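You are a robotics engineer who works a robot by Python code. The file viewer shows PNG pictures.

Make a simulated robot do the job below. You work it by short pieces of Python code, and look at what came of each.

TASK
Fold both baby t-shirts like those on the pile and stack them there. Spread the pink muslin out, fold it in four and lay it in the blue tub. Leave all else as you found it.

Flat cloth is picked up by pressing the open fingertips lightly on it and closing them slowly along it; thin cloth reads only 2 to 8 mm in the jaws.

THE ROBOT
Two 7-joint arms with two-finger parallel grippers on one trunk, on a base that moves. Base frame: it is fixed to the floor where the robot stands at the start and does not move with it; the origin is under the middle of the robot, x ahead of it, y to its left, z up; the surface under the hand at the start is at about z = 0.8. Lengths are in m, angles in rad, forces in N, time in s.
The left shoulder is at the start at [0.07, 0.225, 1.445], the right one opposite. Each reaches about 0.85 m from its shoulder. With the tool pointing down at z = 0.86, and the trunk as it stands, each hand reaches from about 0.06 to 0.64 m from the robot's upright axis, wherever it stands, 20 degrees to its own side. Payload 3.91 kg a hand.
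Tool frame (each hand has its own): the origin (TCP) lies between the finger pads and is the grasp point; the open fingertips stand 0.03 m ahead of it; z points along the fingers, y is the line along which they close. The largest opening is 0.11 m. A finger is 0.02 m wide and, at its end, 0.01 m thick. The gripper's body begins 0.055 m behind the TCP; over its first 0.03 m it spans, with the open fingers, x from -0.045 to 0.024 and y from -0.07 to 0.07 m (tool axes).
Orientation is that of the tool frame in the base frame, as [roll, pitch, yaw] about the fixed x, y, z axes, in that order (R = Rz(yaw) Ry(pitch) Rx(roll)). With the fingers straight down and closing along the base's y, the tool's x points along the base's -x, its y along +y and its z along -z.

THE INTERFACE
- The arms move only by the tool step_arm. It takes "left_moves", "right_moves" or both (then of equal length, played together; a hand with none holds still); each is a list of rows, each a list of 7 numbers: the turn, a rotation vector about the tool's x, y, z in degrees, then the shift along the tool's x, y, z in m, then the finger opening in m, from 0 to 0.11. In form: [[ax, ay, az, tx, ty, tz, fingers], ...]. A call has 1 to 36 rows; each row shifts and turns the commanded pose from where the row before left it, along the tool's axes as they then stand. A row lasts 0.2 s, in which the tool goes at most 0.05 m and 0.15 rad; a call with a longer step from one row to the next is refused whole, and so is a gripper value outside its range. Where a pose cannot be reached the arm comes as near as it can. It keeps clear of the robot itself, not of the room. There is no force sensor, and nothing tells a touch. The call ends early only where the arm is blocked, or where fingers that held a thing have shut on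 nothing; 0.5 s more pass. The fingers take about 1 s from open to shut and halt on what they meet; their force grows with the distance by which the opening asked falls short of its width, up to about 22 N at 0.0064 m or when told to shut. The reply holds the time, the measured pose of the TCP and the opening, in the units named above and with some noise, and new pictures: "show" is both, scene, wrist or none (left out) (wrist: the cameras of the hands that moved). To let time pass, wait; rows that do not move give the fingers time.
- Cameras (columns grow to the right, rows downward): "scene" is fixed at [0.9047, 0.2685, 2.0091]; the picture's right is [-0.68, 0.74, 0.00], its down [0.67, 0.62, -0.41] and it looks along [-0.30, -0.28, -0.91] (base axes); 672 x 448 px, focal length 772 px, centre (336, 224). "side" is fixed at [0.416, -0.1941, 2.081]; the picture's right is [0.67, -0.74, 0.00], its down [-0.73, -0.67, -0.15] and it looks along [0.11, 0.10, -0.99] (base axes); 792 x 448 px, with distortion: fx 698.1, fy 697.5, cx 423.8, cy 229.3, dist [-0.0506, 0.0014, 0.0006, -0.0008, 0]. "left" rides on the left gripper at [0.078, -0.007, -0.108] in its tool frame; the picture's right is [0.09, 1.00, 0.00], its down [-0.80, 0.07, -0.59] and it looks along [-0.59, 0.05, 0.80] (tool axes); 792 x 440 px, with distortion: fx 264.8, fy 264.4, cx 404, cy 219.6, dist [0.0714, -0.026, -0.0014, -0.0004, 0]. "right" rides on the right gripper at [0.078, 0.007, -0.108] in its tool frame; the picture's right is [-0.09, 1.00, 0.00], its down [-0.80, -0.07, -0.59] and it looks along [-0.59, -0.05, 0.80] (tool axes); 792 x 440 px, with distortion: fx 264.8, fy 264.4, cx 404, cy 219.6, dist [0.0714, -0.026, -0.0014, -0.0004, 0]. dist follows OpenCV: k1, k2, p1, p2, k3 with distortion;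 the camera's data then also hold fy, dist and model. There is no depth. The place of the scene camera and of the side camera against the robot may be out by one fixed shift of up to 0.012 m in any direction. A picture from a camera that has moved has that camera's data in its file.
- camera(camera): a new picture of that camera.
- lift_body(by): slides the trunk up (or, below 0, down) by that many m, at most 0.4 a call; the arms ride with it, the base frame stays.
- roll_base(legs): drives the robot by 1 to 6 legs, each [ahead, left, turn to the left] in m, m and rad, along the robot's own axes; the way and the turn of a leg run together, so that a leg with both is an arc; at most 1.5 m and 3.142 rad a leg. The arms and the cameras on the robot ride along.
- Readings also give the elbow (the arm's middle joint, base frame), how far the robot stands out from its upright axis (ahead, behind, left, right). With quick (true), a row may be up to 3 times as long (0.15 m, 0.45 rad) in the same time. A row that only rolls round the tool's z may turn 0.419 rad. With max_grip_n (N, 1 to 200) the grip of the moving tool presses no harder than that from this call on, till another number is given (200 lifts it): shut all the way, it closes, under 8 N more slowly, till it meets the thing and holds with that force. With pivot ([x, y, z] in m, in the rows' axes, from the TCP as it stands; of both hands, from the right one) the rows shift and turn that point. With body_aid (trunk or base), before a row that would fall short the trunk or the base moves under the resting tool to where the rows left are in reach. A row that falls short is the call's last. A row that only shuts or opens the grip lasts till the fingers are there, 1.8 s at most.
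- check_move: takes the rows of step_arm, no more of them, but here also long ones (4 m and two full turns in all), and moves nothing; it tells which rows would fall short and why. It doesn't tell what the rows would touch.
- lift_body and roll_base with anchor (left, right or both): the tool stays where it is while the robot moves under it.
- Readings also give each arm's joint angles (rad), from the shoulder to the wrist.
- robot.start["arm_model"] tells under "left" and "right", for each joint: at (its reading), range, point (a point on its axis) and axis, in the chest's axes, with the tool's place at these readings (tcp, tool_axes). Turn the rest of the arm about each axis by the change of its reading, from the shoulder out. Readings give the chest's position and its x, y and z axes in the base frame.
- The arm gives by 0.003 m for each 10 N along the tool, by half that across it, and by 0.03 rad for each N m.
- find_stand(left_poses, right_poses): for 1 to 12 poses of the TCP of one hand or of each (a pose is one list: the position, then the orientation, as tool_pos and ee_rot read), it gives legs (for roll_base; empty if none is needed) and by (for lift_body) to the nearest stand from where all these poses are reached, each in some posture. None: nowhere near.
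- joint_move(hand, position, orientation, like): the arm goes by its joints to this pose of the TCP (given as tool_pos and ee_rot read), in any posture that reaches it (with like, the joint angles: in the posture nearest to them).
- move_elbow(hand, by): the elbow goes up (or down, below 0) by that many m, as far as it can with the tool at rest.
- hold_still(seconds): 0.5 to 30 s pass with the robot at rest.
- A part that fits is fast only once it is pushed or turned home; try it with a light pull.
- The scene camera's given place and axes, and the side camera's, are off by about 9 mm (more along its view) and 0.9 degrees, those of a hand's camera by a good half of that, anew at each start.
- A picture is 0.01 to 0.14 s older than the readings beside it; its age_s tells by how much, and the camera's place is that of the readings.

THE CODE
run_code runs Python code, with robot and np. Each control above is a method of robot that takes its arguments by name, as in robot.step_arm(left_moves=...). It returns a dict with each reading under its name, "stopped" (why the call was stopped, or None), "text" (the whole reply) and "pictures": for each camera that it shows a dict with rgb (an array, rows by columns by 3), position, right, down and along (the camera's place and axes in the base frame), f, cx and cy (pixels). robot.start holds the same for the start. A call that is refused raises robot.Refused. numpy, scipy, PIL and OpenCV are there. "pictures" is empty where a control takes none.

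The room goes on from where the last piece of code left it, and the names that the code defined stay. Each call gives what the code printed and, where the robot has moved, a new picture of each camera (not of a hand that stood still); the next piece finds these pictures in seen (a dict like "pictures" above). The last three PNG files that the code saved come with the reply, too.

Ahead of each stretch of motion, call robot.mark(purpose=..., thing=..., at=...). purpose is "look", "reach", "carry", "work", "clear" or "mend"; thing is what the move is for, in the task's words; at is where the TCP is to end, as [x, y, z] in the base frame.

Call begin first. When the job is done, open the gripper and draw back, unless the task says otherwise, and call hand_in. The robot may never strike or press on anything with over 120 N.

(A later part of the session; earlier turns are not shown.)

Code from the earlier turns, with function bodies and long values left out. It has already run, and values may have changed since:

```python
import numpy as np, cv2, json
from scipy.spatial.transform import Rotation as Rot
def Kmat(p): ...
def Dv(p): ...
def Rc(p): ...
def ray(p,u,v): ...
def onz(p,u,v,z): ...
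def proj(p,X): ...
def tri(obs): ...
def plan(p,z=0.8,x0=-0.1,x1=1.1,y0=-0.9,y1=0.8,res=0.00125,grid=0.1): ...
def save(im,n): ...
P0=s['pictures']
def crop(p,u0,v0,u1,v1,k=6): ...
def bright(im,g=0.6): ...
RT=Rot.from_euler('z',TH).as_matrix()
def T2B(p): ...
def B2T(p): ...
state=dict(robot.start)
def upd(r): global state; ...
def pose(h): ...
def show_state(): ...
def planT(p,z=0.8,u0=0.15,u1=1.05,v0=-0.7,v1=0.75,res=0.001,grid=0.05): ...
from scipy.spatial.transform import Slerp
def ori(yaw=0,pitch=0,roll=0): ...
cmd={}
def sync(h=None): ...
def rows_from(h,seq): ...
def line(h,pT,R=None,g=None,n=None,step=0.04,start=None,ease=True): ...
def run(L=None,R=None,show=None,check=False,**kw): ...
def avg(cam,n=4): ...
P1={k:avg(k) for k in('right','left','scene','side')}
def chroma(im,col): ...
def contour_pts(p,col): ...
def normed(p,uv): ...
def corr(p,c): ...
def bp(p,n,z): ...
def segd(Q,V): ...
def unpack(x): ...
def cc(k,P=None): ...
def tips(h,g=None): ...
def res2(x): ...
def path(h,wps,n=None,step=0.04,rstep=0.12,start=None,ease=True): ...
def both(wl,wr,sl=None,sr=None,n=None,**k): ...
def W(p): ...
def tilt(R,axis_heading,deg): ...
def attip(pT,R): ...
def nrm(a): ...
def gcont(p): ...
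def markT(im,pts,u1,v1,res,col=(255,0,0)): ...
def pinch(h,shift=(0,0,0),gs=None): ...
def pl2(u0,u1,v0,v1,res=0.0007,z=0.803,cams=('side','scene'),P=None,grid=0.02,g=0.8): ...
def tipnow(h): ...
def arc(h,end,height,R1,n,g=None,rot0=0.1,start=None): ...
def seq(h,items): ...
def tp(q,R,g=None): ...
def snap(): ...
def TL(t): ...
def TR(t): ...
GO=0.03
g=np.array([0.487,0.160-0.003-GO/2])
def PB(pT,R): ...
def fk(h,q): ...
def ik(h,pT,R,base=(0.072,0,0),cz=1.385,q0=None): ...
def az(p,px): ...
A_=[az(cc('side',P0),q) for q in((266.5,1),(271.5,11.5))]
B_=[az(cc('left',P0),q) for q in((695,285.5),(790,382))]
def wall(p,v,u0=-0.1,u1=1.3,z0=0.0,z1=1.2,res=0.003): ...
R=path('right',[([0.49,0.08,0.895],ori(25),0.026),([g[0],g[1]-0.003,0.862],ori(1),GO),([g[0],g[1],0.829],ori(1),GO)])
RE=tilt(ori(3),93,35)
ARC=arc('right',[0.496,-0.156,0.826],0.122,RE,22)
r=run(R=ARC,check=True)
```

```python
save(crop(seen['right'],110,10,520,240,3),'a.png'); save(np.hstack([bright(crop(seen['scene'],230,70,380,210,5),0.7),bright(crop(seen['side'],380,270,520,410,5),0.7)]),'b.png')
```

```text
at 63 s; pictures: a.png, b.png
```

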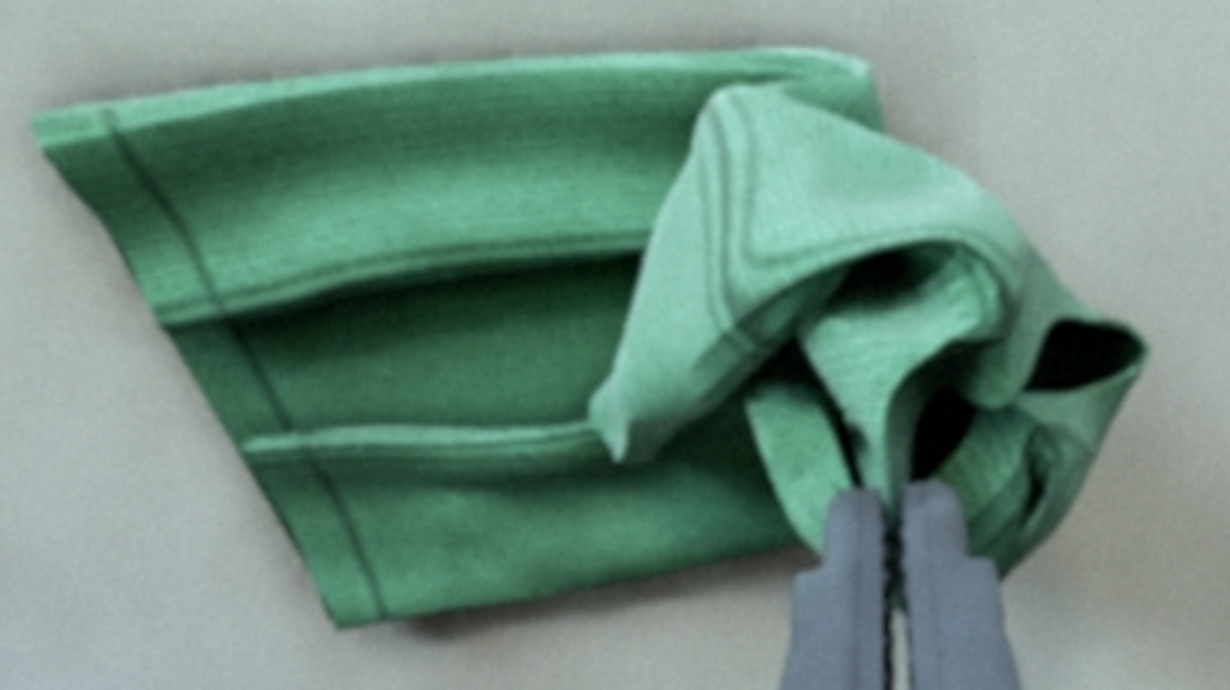

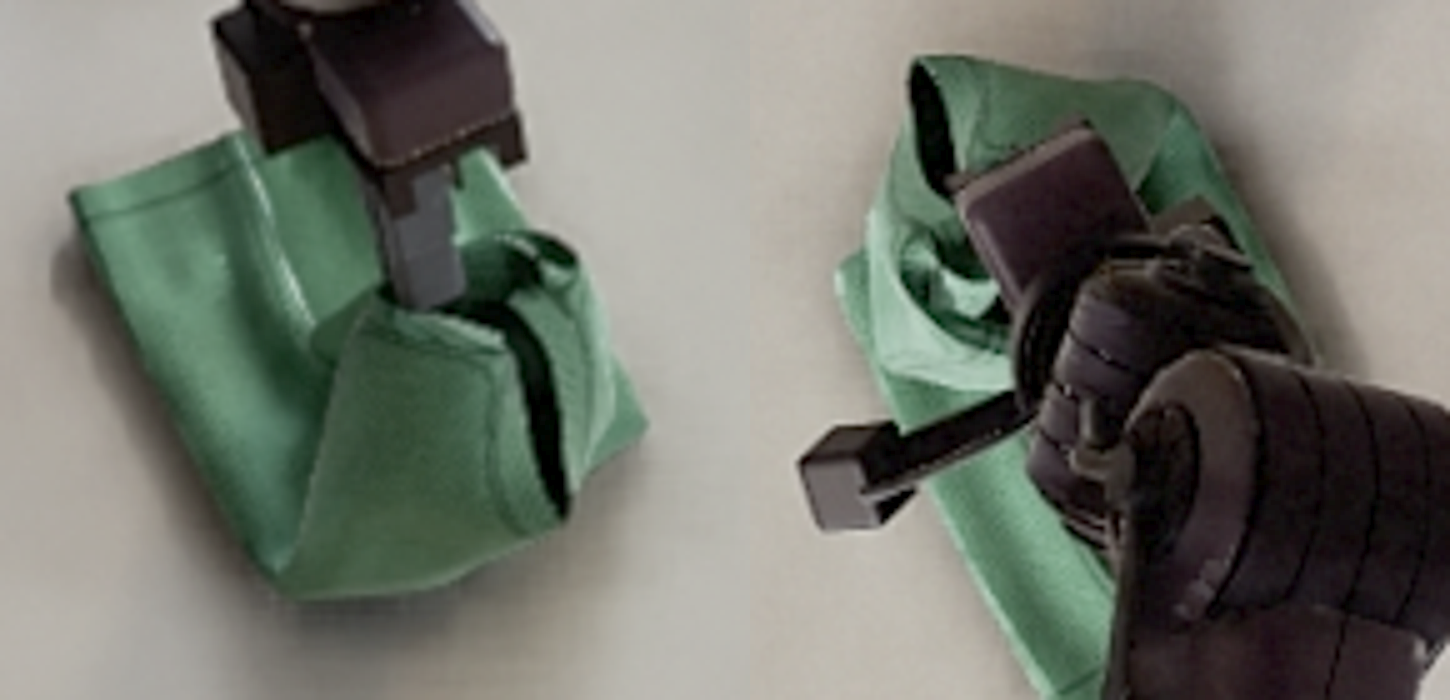

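```python
robot.mark(purpose='mend',thing='green t-shirt: lay the top half back flat',at=W([0.487,0.135,0.835]))
p,Rn,_=cmd['right']; sl=Slerp([0,1],Rot.concatenate([Rn,ori(1)]))
it=[]
for t in np.arange(1,13)/12:
    ph=np.pi/2*(1-t); q=np.array([0.4915-0.0045*t,-0.013+0.149*np.cos(ph),0.805+0.131*np.sin(ph)]); it.append((q,sl(min(1,t*1.2)),0))
R=seq('right',it)
r=run(R=R,check=True)
if 'short' not in r['text']:
    run(R=R); show_state()
save(pl2(0.35,0.65,-0.24,0.24,0.0006,grid=0.02,P=snap()),'b.png')
```

```text
every row is in reach
right err mm [-0.1 -0.4  0.7] deg 0.1 g 0.0026
left T [0.4401 0.5074 0.979 ] z [ 0. -0. -1.] y [0.98 0.17 0.  ] g 0.0286 elbowT [0.21 0.62 1.38] [1.545, 1.4, -2.03, 1.876, -1.101, -0.147, 0.618]
right T [0.4869 0.1356 0.8357] z [-0.  0. -1.] y [-0.02  1.    0.  ] g 0.0026 elbowT [ 0.38 -0.12  1.2 ] [0.922, 0.061, -1.604, 1.054, -1.148, -0.515, 2.442]
t 65.4 baseT [0.071 0.107 0.   ] 0.004 chest z 1.3854 stopped None
at 66 s; pictures: scene, right, side, b.png
```

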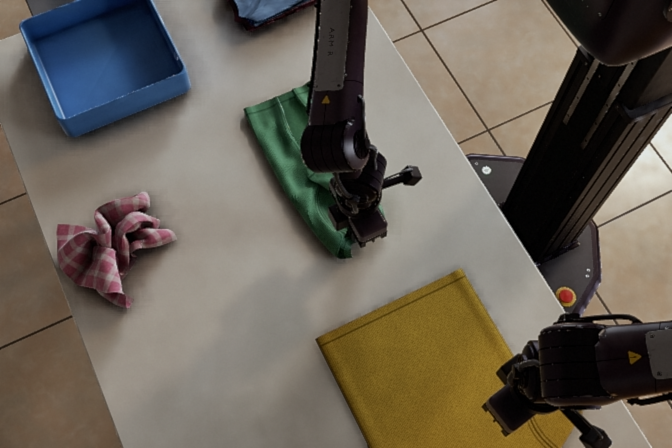

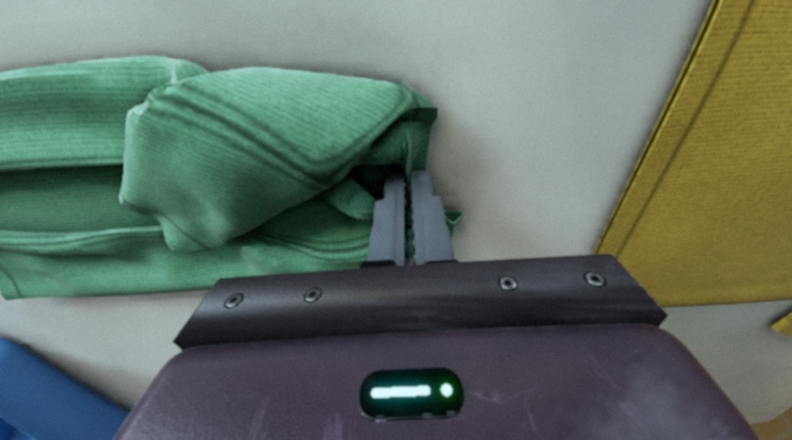

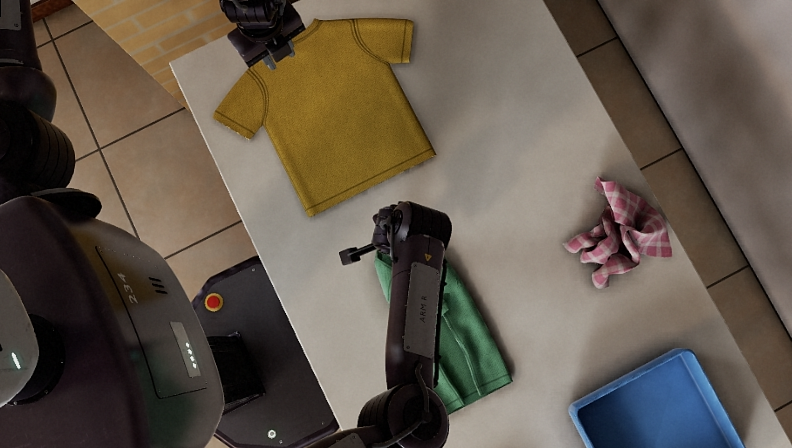

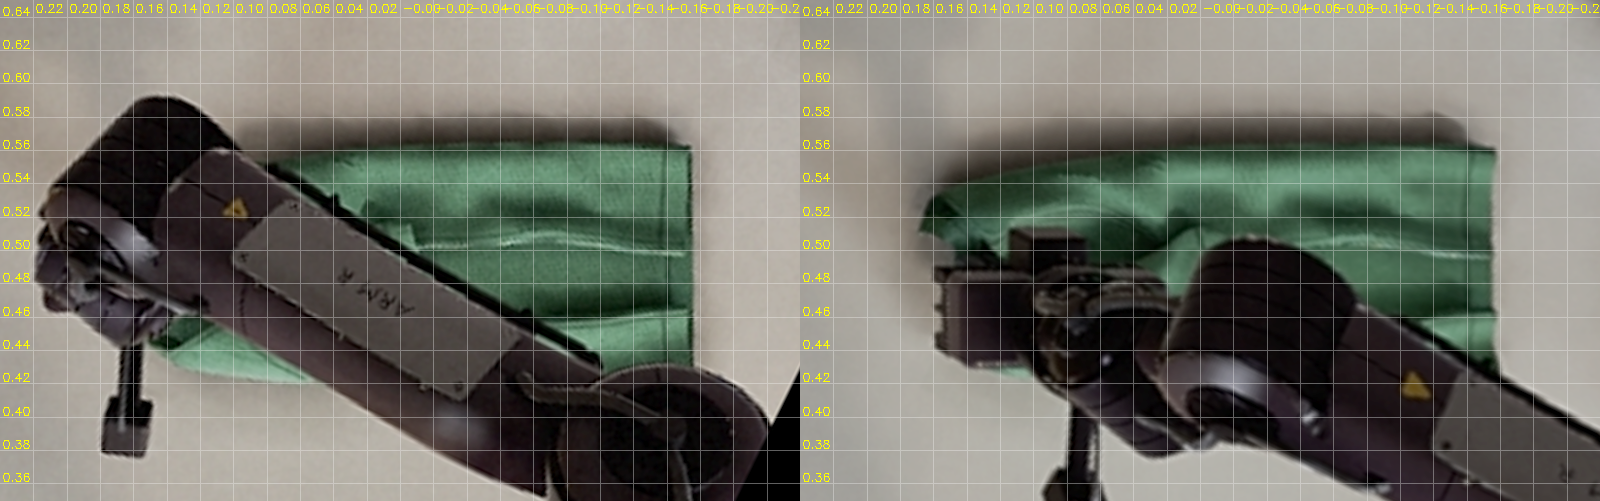

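```python
robot.mark(purpose='clear',thing='green t-shirt collar',at=W([0.40,0.06,0.93]))
a=tipnow('right'); R0=cmd['right'][1]
R=seq('right',[(a,R0,0.022),(a,R0,0.026),(a+[0,0.002,0.004],R0,0.026),(a+[0,0.004,0.02],R0,0.026)])
R=R+path('right',[([0.46,0.12,0.90],R0,0.03),([0.36,0.04,0.93],R0,0.03)],start=R[-1])
r=run(R=R,check=True)
if 'short' not in r['text']:
    run(R=R); show_state()
save(pl2(0.35,0.65,-0.24,0.24,0.0006,grid=0.02,P=snap()),'b.png')
```

```text
every row is in reach
right err mm [-0.8 -0.1  0.2] deg 0.1 g 0.0295
left T [0.4404 0.5081 0.9785] z [ 0. -0. -1.] y [0.98 0.17 0.  ] g 0.0286 elbowT [0.21 0.62 1.38] [1.543, 1.4, -2.03, 1.871, -1.1, -0.143, 0.614]
right T [0.3592 0.0399 0.9302] z [-0.  0. -1.] y [-0.02  1.    0.  ] g 0.0295 elbowT [ 0.38 -0.25  1.25] [1.084, 0.496, -1.772, 1.965, -1.321, -0.564, 2.991]
t 68.7 baseT [0.071 0.107 0.   ] 0.004 chest z 1.3854 stopped None
at 69 s; pictures: scene, right, side, b.png
```

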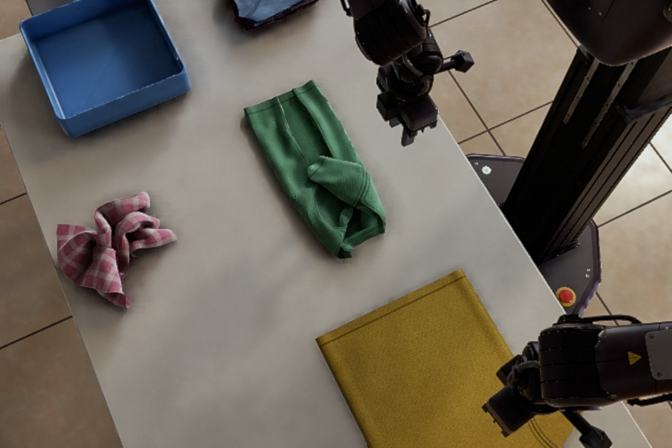

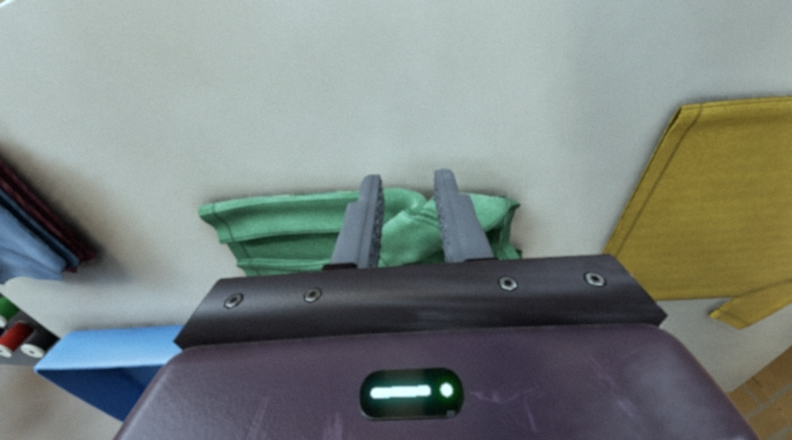

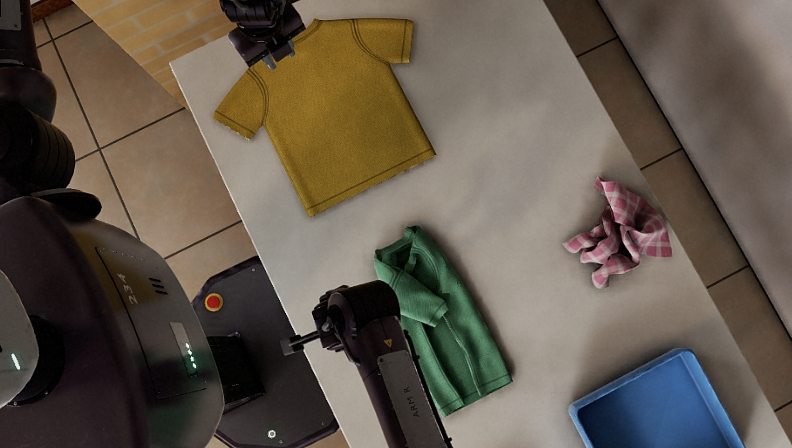

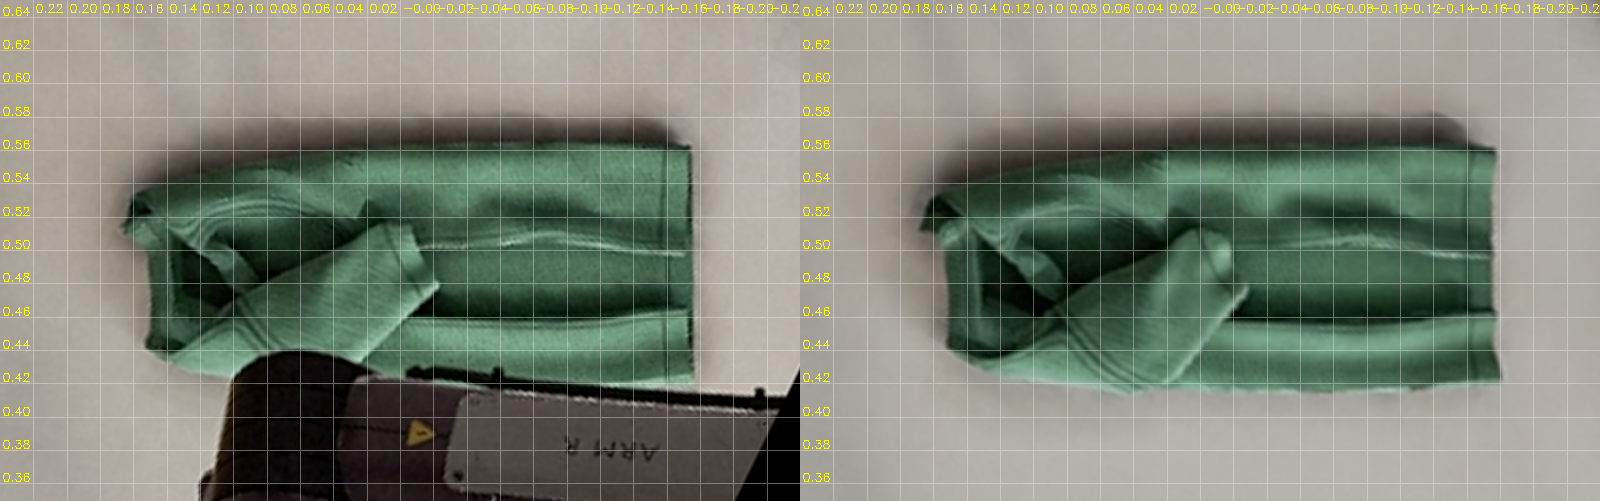

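```python
P={k:avg(k,6) for k in('side','scene','right')}
save(pl2(0.39,0.59,-0.04,0.2,0.0003,grid=0.02,P=P,g=0.6),'a.png')
save(bright(crop(P['right'],330,160,560,280,6),0.8),'b.png')
```

```text
at 69 s; pictures: a.png, b.png
```

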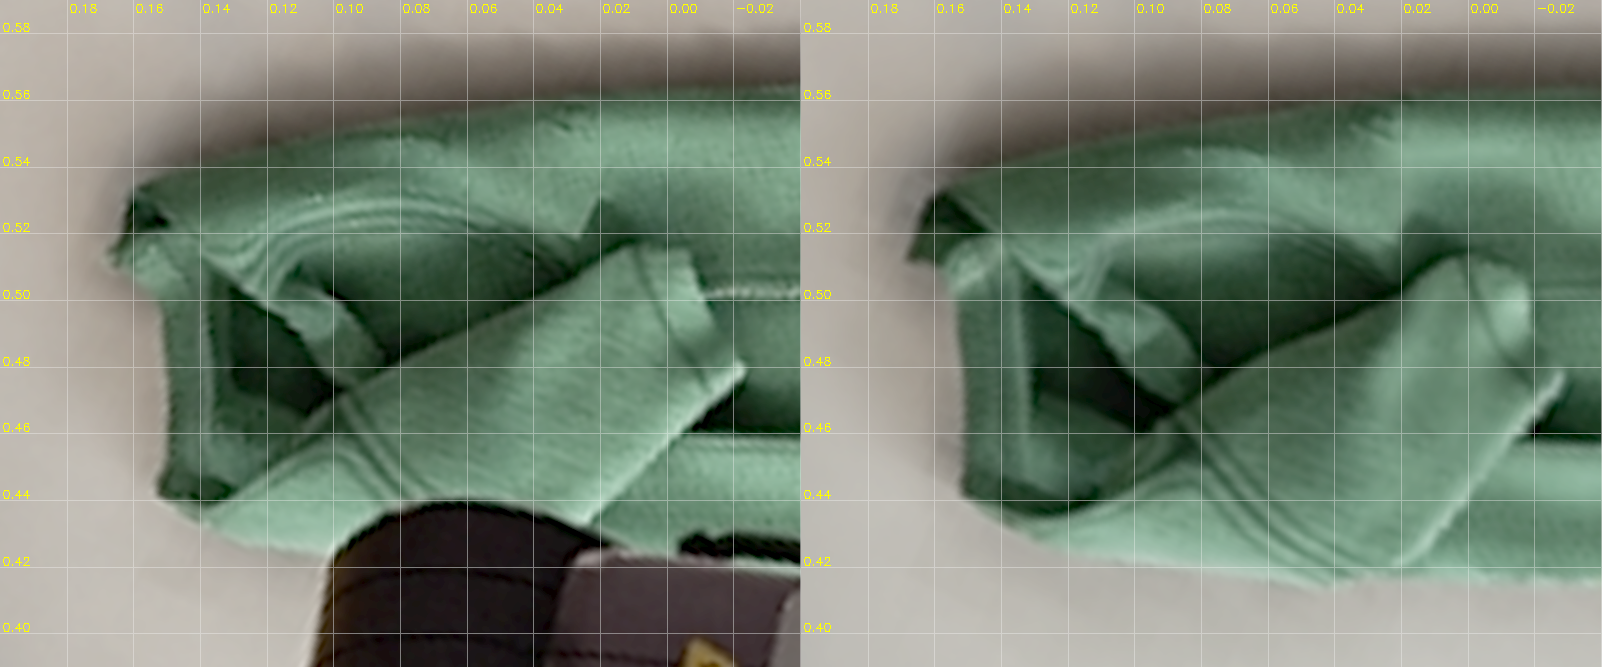

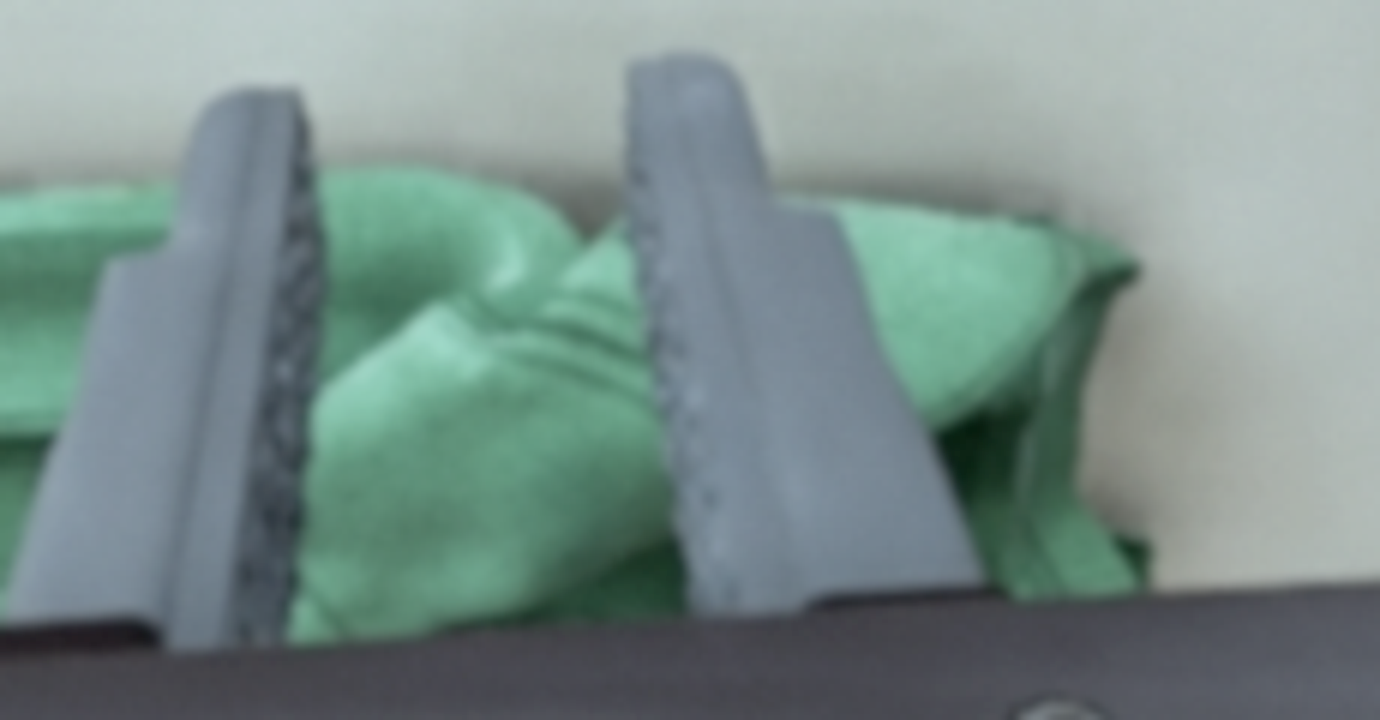

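```python
robot.mark(purpose='mend',thing='green t-shirt: widen the shoulders again',at=W([0.474,0.122,0.836]))
R=path('right',[([0.45,0.10,0.91],ori(65),0.006),([0.474,0.122,0.872],ori(90),0.0)])
r=run(R=R,check=True)
if 'short' not in r['text']:
    run(R=R); show_state()
P={'right':avg('right',3)}
im=crop(P['right'],280,90,540,270,5).copy()
for zz,col in((0.803,(255,0,0)),(0.82,(255,255,0))):
    for du in(-0.01,0.01):
        for dv in(-0.01,0.01):
            u,v=proj(cc('right',P),T2B([0.474+du,0.122+dv,zz]))[0]; cv2.circle(im,(int((u-280+.5)*5),int((v-90+.5)*5)),4,col,-1)
save(bright(im,0.8),'a.png')
```

```text
every row is in reach
right err mm [-0.5  0.4  0.3] deg 0.4 g 0.0
left T [0.4401 0.5073 0.979 ] z [ 0. -0. -1.] y [0.98 0.17 0.  ] g 0.0286 elbowT [0.21 0.62 1.37] [1.545, 1.401, -2.028, 1.878, -1.103, -0.147, 0.62]
right T [0.4735 0.1224 0.8723] z [-0.  0. -1.] y [-1.   -0.01  0.  ] g 0.0 elbowT [ 0.42 -0.13  1.28] [1.237, 0.08, -1.997, 1.332, -1.051, -0.222, 1.257]
t 72.2 baseT [0.071 0.107 0.   ] 0.004 chest z 1.3847 stopped None
at 72 s; pictures: scene, right, side, a.png
```

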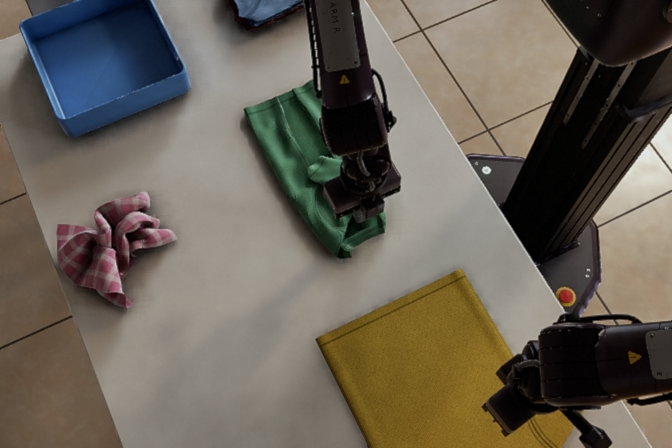

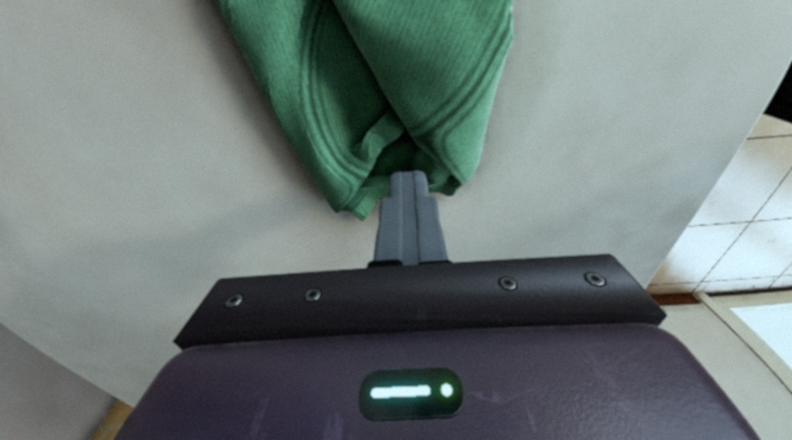

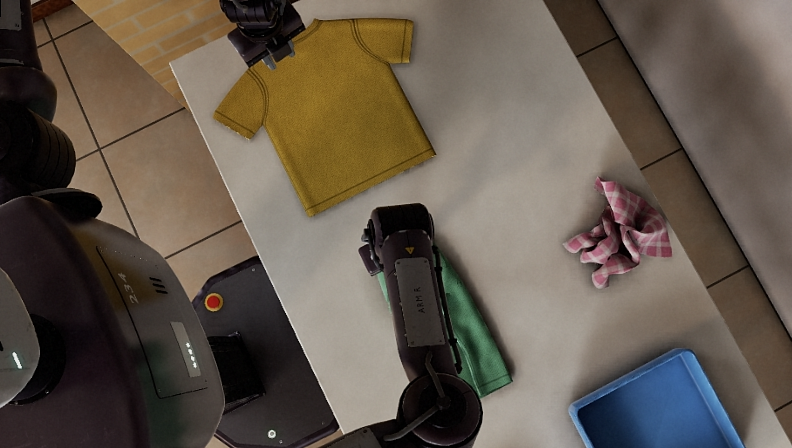

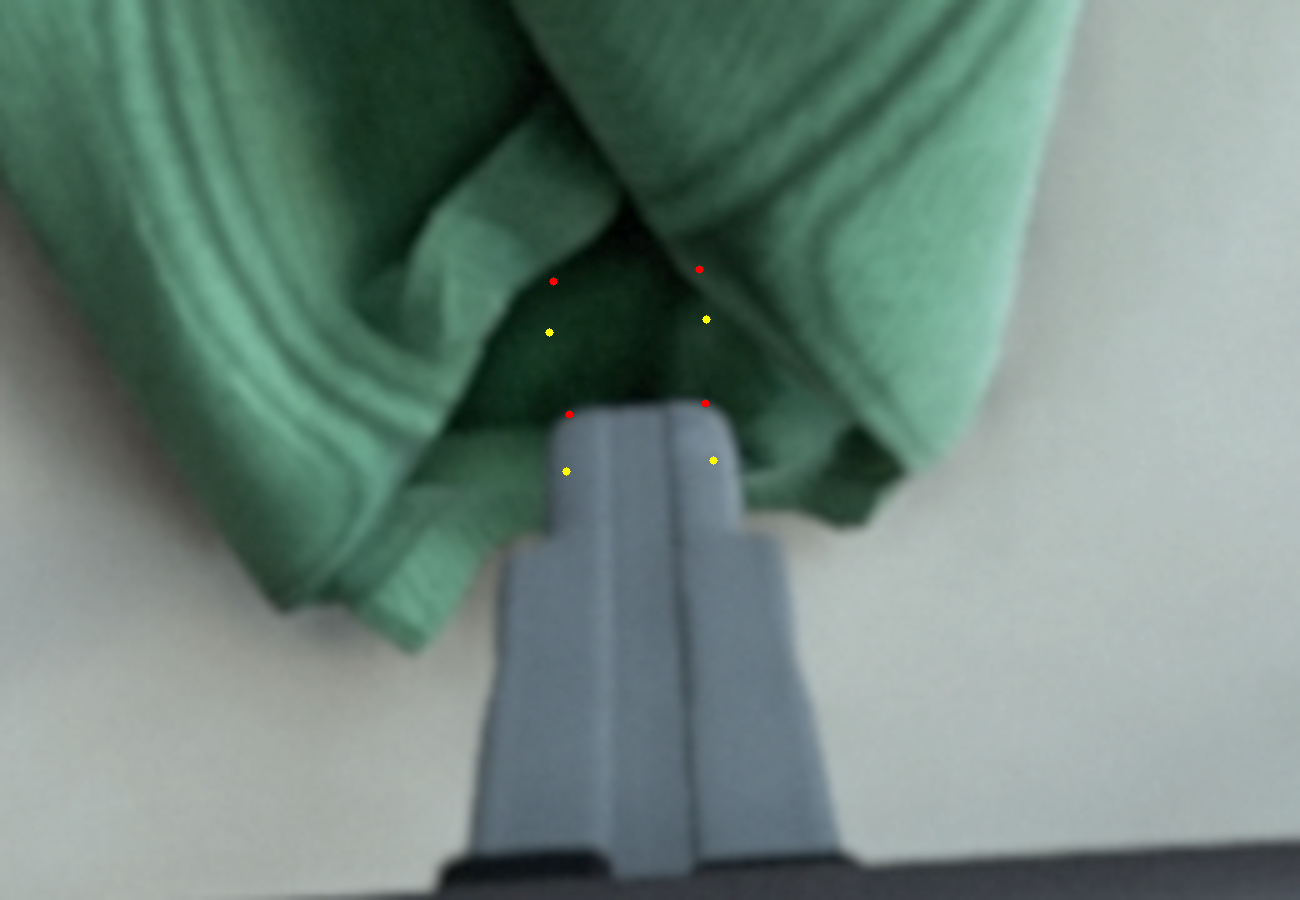

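```python
R0=ori(90)
it=[([0.4745,0.122,0.825],R0,0),([0.4745,0.122,0.812],R0,0),([0.4745,0.122,0.806],R0,0)]
for i,t in enumerate(np.arange(1,9)/8): it.append(([0.4745+0.009*t,0.122+0.003*t,0.806],R0,0.085*t))
run(R=seq('right',it)); show_state()
```

```text
right err mm [-0.9  0.5  0.7] deg 0.2 g 0.085
left T [0.44   0.5074 0.9789] z [ 0. -0. -1.] y [0.98 0.17 0.  ] g 0.0286 elbowT [0.21 0.62 1.37] [1.545, 1.401, -2.028, 1.878, -1.103, -0.147, 0.618]
right T [0.4826 0.1255 0.8367] z [-0. -0. -1.] y [-1.  0.  0.] g 0.085 elbowT [ 0.41 -0.11  1.26] [1.164, 0.019, -2.026, 1.164, -0.995, -0.202, 1.18]
t 74.7 baseT [0.071 0.107 0.   ] 0.004 chest z 1.3847 stopped None
at 75 s; pictures: scene, right, side
```

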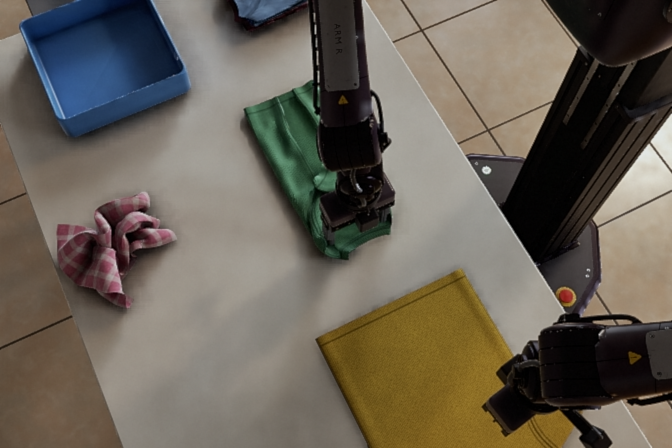

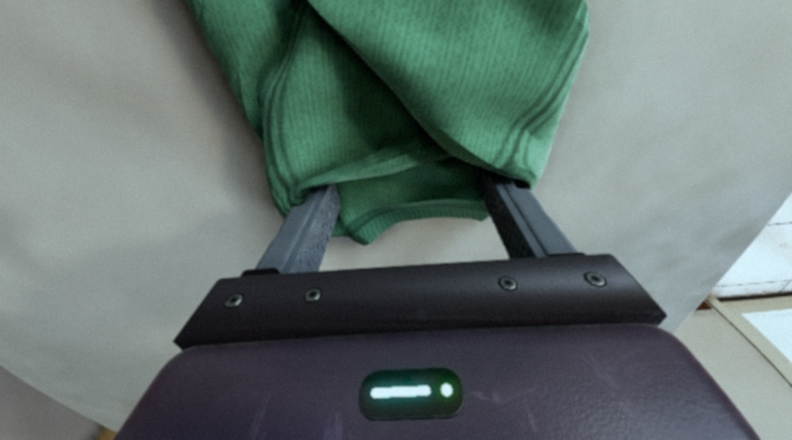

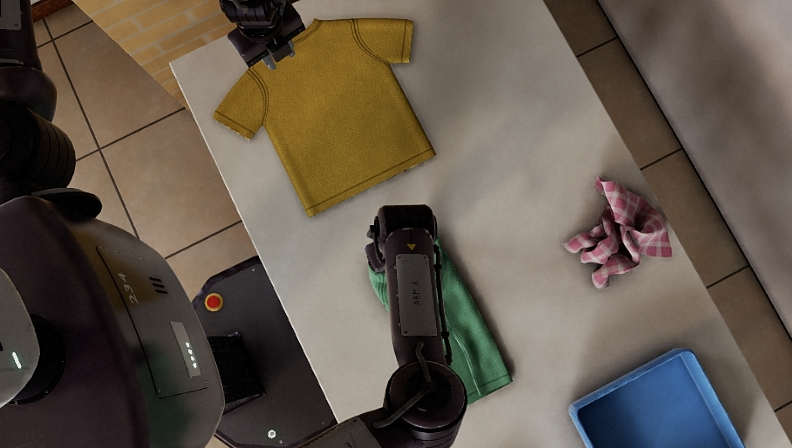

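```python
it=[([0.485,0.125,0.806],R0,0.094),([0.487,0.125,0.806],R0,0.102),([0.488,0.125,0.806],R0,0.11),([0.488,0.126,0.806],R0,0.11),([0.488,0.127,0.806],R0,0.11)]
run(R=seq('right',it)); P={k:robot.camera(camera=k)['pictures'][k] for k in('right','scene')}
save(np.hstack([bright(crop(P['right'],170,0,650,280,2),0.8)[:560],bright(crop(P['scene'],290,160,410,272,5),0.7)]),'a.png')
```

```text
right err mm [-0.9  0.  -0.2] deg 0.3 g 0.1099
at 78 s; pictures: scene, right, side, a.png
```

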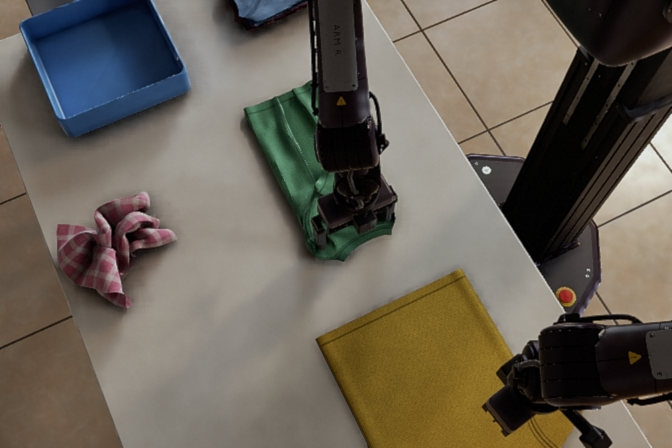

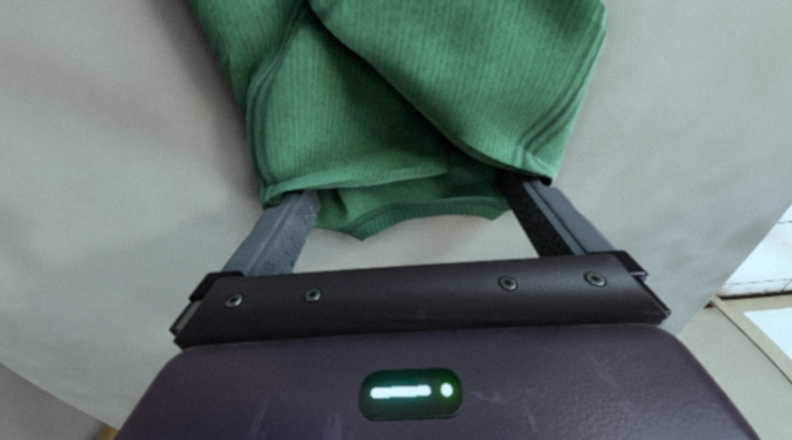

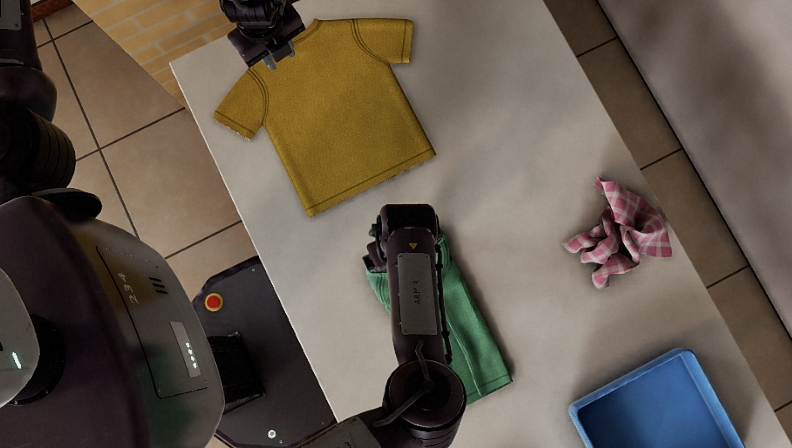

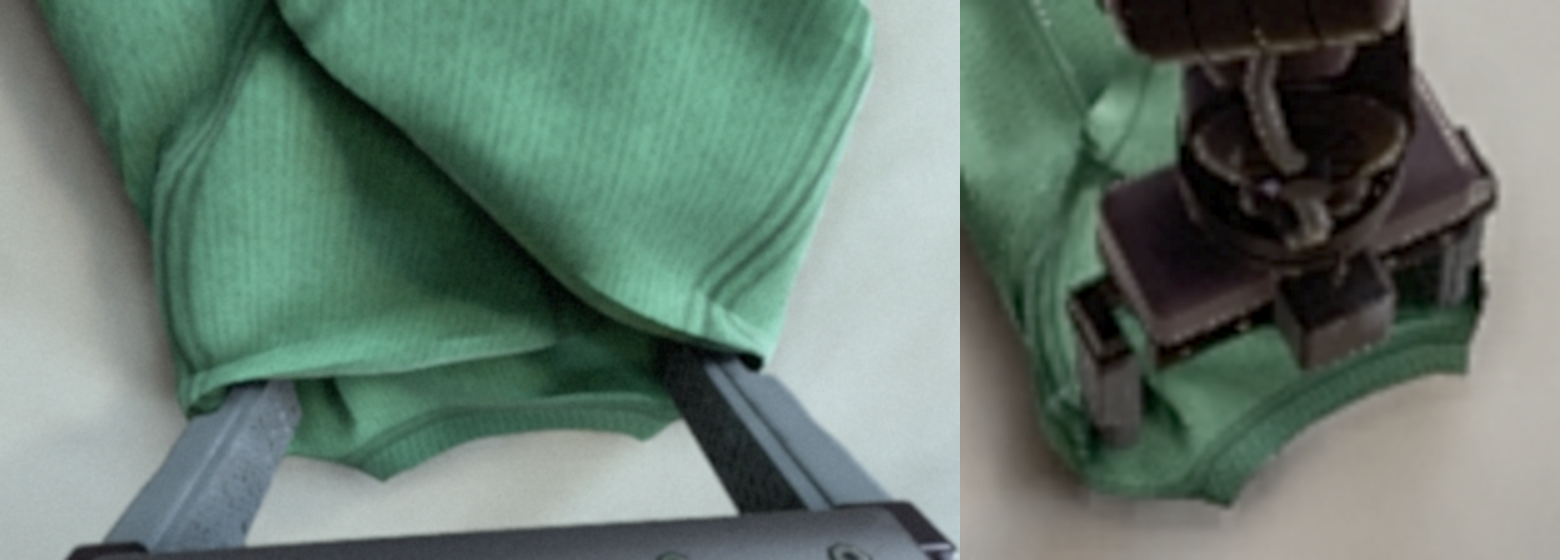

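```python
robot.mark(purpose='clear',thing='green t-shirt',at=W([0.38,0.1,0.93]))
it=[([0.488,0.133,0.807],R0,0.10),([0.488,0.145,0.809],R0,0.095),([0.488,0.158,0.816],R0,0.09),([0.486,0.166,0.835],R0,0.08)]
R=seq('right',it); R=R+path('right',[([0.45,0.15,0.915],ori(70),0.05),([0.37,0.08,0.93],ori(35),0.035)],start=R[-1])
r=run(R=R,check=True)
if 'short' not in r['text']:
    run(R=R); show_state()
P={k:avg(k,4) for k in('side','scene')}
save(pl2(0.39,0.59,-0.04,0.2,0.0003,grid=0.02,P=P,g=0.6),'a.png')
```

```text
every row is in reach
right err mm [-0.7  0.4  0.1] deg 0.2 g 0.0348
left T [0.4402 0.5077 0.9788] z [ 0. -0. -1.] y [0.98 0.17 0.  ] g 0.0286 elbowT [0.21 0.62 1.37] [1.545, 1.4, -2.03, 1.874, -1.101, -0.145, 0.616]
right T [0.3693 0.0804 0.9301] z [ 0.  0. -1.] y [-0.57  0.82  0.  ] g 0.0348 elbowT [ 0.41 -0.2   1.27] [1.187, 0.326, -1.862, 1.873, -1.272, -0.476, 2.484]
t 81.2 baseT [0.071 0.107 0.   ] 0.004 chest z 1.3849 stopped None
at 81 s; pictures: scene, right, side, a.png
```

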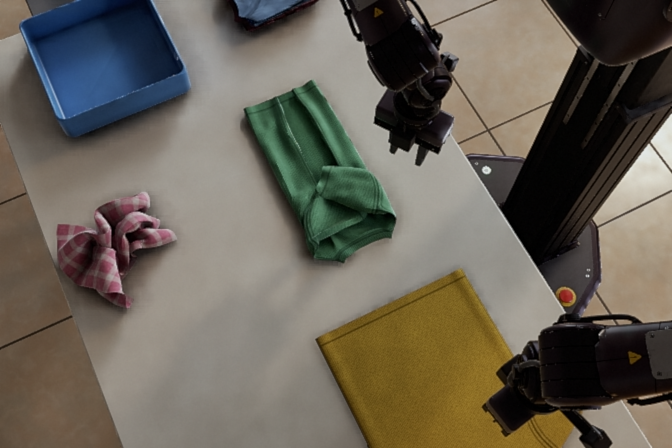

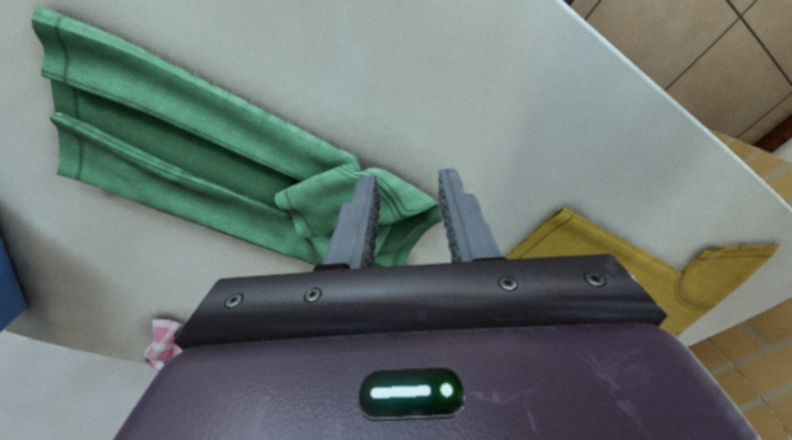

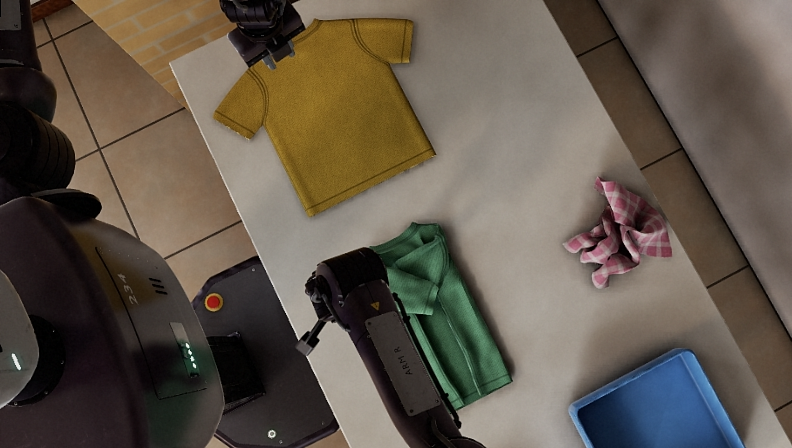

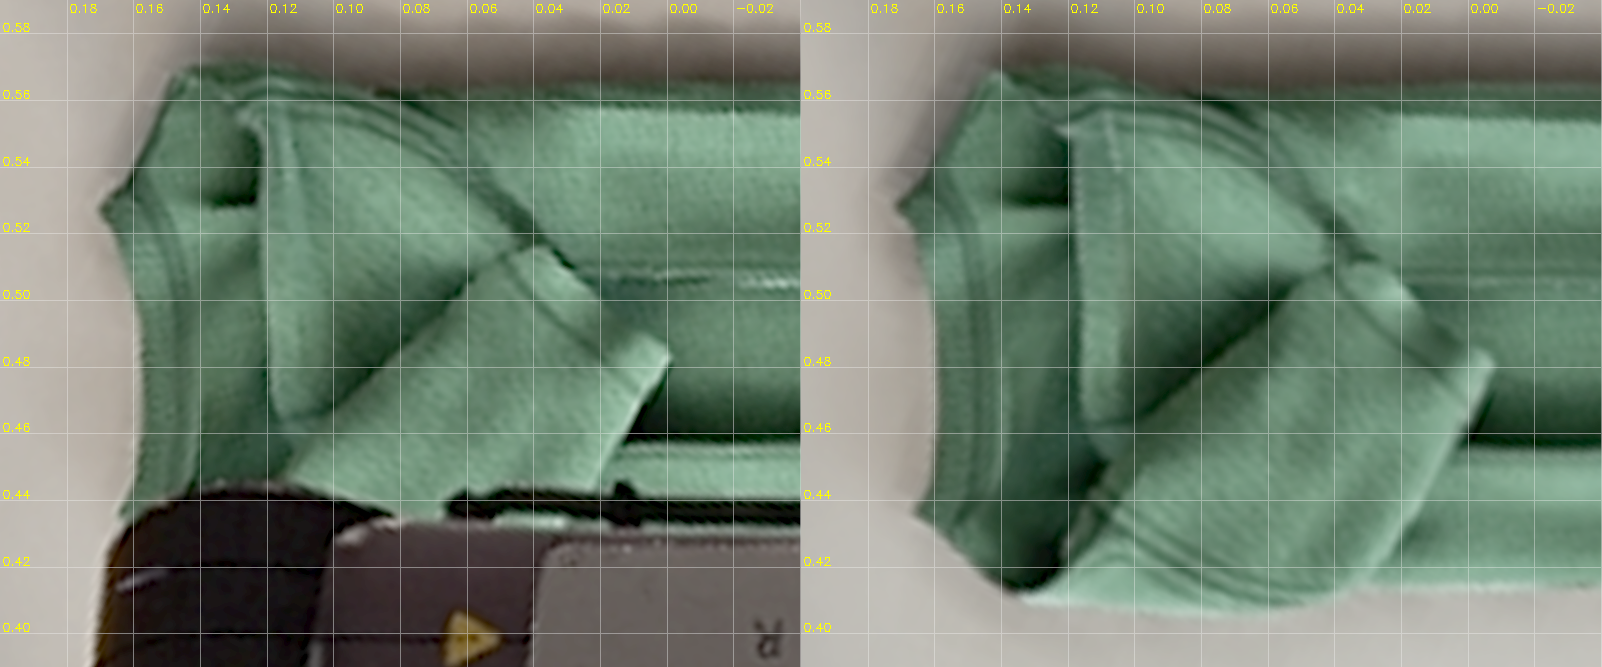

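```python
def segdist(a0,a1,b0,b1):
    t=np.linspace(0,1,12)[:,None]; A=a0+(a1-a0)*t;B=b0+(b1-b0)*t
    return np.linalg.norm(A[:,None]-B[None],axis=2).min()
def caps(h,q):
    p,R,pts=fk(h,q)
    T=lambda x:p+R@np.array(x)
    return [(pts[1],pts[3],0.06),(pts[3],pts[4],0.048),(pts[4],pts[5],0.055),(pts[5],T([-0.005,0,-0.11]),0.05),(T([-0.01,-0.04,-0.08]),T([-0.01,0.04,-0.08]),0.037),(T([0.078,0,-0.115]),T([0.05,0,-0.14]),0.022)]
def clear(ql,qr):
    return min(segdist(a0,a1,b0,b1)-ra-rb for a0,a1,ra in caps('left',ql) for b0,b1,rb in caps('right',qr))
def pairR(psi,out=10,lean=0):
    """psi: heading of the line right hand -> left hand. cameras outward, palms lean outward by out; lean>0: fingertips toward psi+90"""
    RL_=tilt(tilt(ori(psi-180),psi+180,out),psi+90,lean); RR_=tilt(tilt(ori(psi),psi,out),psi+90,lean)
    return RL_,RR_
def pairP(c,psi,w):
    d=np.array([np.cos(np.radians(psi)),np.sin(np.radians(psi)),0]); return np.array(c)+d*w/2,np.array(c)-d*w/2
def test(c,psi,lean,base,cz,out=10,w=0.128):
    Rl,Rr=pairR(psi,out,lean); pl,pr=pairP(c,psi,w)
    a=ik('left',attip(pl,Rl),Rl,base,cz,[0.2,0.25,-0.5,1.4,0,-1.5,-1.8+np.radians(psi)]); b=ik('right',attip(pr,Rr),Rr,base,cz,[0.1,0.2,-0.4,1.5,0,-1.5,0.-np.radians(psi)])
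    print(c,psi,lean,'|',a[0],a[1],a[2],'|',b[0],b[1],b[2],'clear',round(clear(a[0],b[0]),3))
for hd,vb in((-30,0.33),(-15,0.24)):
    print('heading',hd)
    b1=(0.09,vb,hd); b2=(0.09,vb-0.2,hd); b3=(0.09,vb-0.5,hd)
    test([0.489,0.135,0.8],0,0,b1,1.385); test([0.489,0.08,0.91],0,5,b1,1.385)
    test([0.489,-0.12,0.91],0,15,b2,1.385);test([0.489,-0.16,0.82],0,20,b2,1.385);test([0.489,-0.165,0.8],0,0,b2,1.385)
    test([0.45,-0.10,1.0],20,0,b2,1.445)
    test([0.34,-0.395,1.0],90,0,b3,1.445);test([0.465,-0.395,0.85],90,0,b3,1.445)
```

```text
heading -30
[0.489, 0.135, 0.8] 0 0 | [ 0.37 -0.18 -0.15  0.94 -0.03 -1.47 -2.37] 0.0 0.0 | [-0.05  0.07 -0.65  1.52 -0.03 -1.26  0.16] 0.0 0.0 clear 0.046
[0.489, 0.08, 0.91] 0 5 | [ 0.52 -0.25 -0.28  1.    0.05 -1.75 -2.28] 0.0 0.0 | [-0.14 -0.08 -0.34  1.83  0.04 -1.58 -0.24] 0.0 0.0 clear 0.055
[0.489, -0.12, 0.91] 0 15 | [ 0.67 -0.28 -0.35  0.76  0.02 -1.79 -2.18] 0.0 0.0 | [-0.14 -0.29 -0.14  1.8   0.14 -1.64 -0.54] 0.0 0.0 clear 0.059
[0.489, -0.16, 0.82] 0 20 | [ 0.89 -0.38 -0.34  0.15 -0.05 -1.35 -2.04] 0.0298 0.136 | [ 0.   -0.38  0.23  1.46 -0.03 -1.49 -0.69] 0.0 0.0 clear 0.055
[0.489, -0.165, 0.8] 0 0 | [ 0.87 -0.34 -0.11  0.12 -0.   -1.13 -2.27] 0.0057 0.024 | [-0.07  0.01 -0.31  1.5  -0.09 -1.26 -0.13] 0.0 0.0 clear 0.064
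[0.45, -0.1, 1.0] 20 0 | [ 0.21 -0.2  -0.3   1.52  0.13 -1.84 -2.06] 0.0 0.0 | [-0.21 -0.   -0.38  2.01  0.08 -1.67 -0.58] 0.0 0.0 clear 0.068
[0.34, -0.395, 1.0] 90 0 | [-0.24  0.15 -0.74  2.08  0.01 -1.64 -0.31] 0.0 0.0 | [-0.21 -0.07 -0.2   2.01  0.2  -1.89 -2.1 ] 0.0 0.0 clear 0.061
[0.465, -0.395, 0.85] 90 0 | [-0.11 -0.04 -0.32  1.49 -0.14 -1.27 -0.59] 0.0 0.0 | [ 0.19 -0.18 -0.12  1.14 -0.05 -1.42 -1.89] 0.0 0.0 clear 0.07
heading -15
[0.489, 0.135, 0.8] 0 0 | [ 0.35 -0.22 -0.28  0.94 -0.03 -1.48 -2.5 ] 0.0 0.0 | [-0.08  0.2  -0.77  1.63  0.   -1.27  0.54] 0.0 0.0 clear 0.024
[0.489, 0.08, 0.91] 0 5 | [ 0.46 -0.3  -0.42  1.05  0.03 -1.78 -2.39] 0.0 0.0 | [-0.3   0.06 -0.41  2.01  0.03 -1.53  0.12] 0.0 0.0 clear 0.035
[0.489, -0.12, 0.91] 0 15 | [ 0.59 -0.33 -0.51  0.84  0.   -1.82 -2.27] 0.0 0.0 | [-0.38 -0.25 -0.18  2.01  0.12 -1.54 -0.3 ] 0.0 0.0 clear 0.048
[0.489, -0.16, 0.82] 0 20 | [ 0.71 -0.38 -0.55  0.42 -0.3  -1.45 -1.92] 0.0286 0.138 | [-0.24 -0.38  0.31  1.69 -0.58 -1.38 -0.05] 0.0 0.0 clear 0.054
[0.489, -0.165, 0.8] 0 0 | [ 0.76 -0.38 -0.35  0.26 -0.29 -1.19 -2.1 ] 0.0038 0.017 | [-0.25  0.16 -0.38  1.7  -0.08 -1.24  0.23] 0.0 0.0 clear 0.066
[0.45, -0.1, 1.0] 20 0 | [ 0.17 -0.21 -0.41  1.54  0.11 -1.87 -2.19] 0.0 0.0 | [-0.36  0.16 -0.46  2.17  0.04 -1.61 -0.17] 0.0 0.0 clear 0.057
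[0.34, -0.395, 1.0] 90 0 | [-0.35  0.2  -0.73  2.17  0.03 -1.64 -0.59] 0.0 0.0 | [-0.48 -0.02 -0.23  2.23  0.22 -1.78 -1.85] 0.0 0.0 clear 0.072
[0.465, -0.395, 0.85] 90 0 | [-0.15 -0.06 -0.35  1.51 -0.13 -1.3  -0.84] 0.0 0.0 | [-0.06 -0.16 -0.08  1.43 -0.04 -1.42 -1.72] 0.0 0.0 clear 0.069
at 81 s; pictures: none, as the robot has not moved
```

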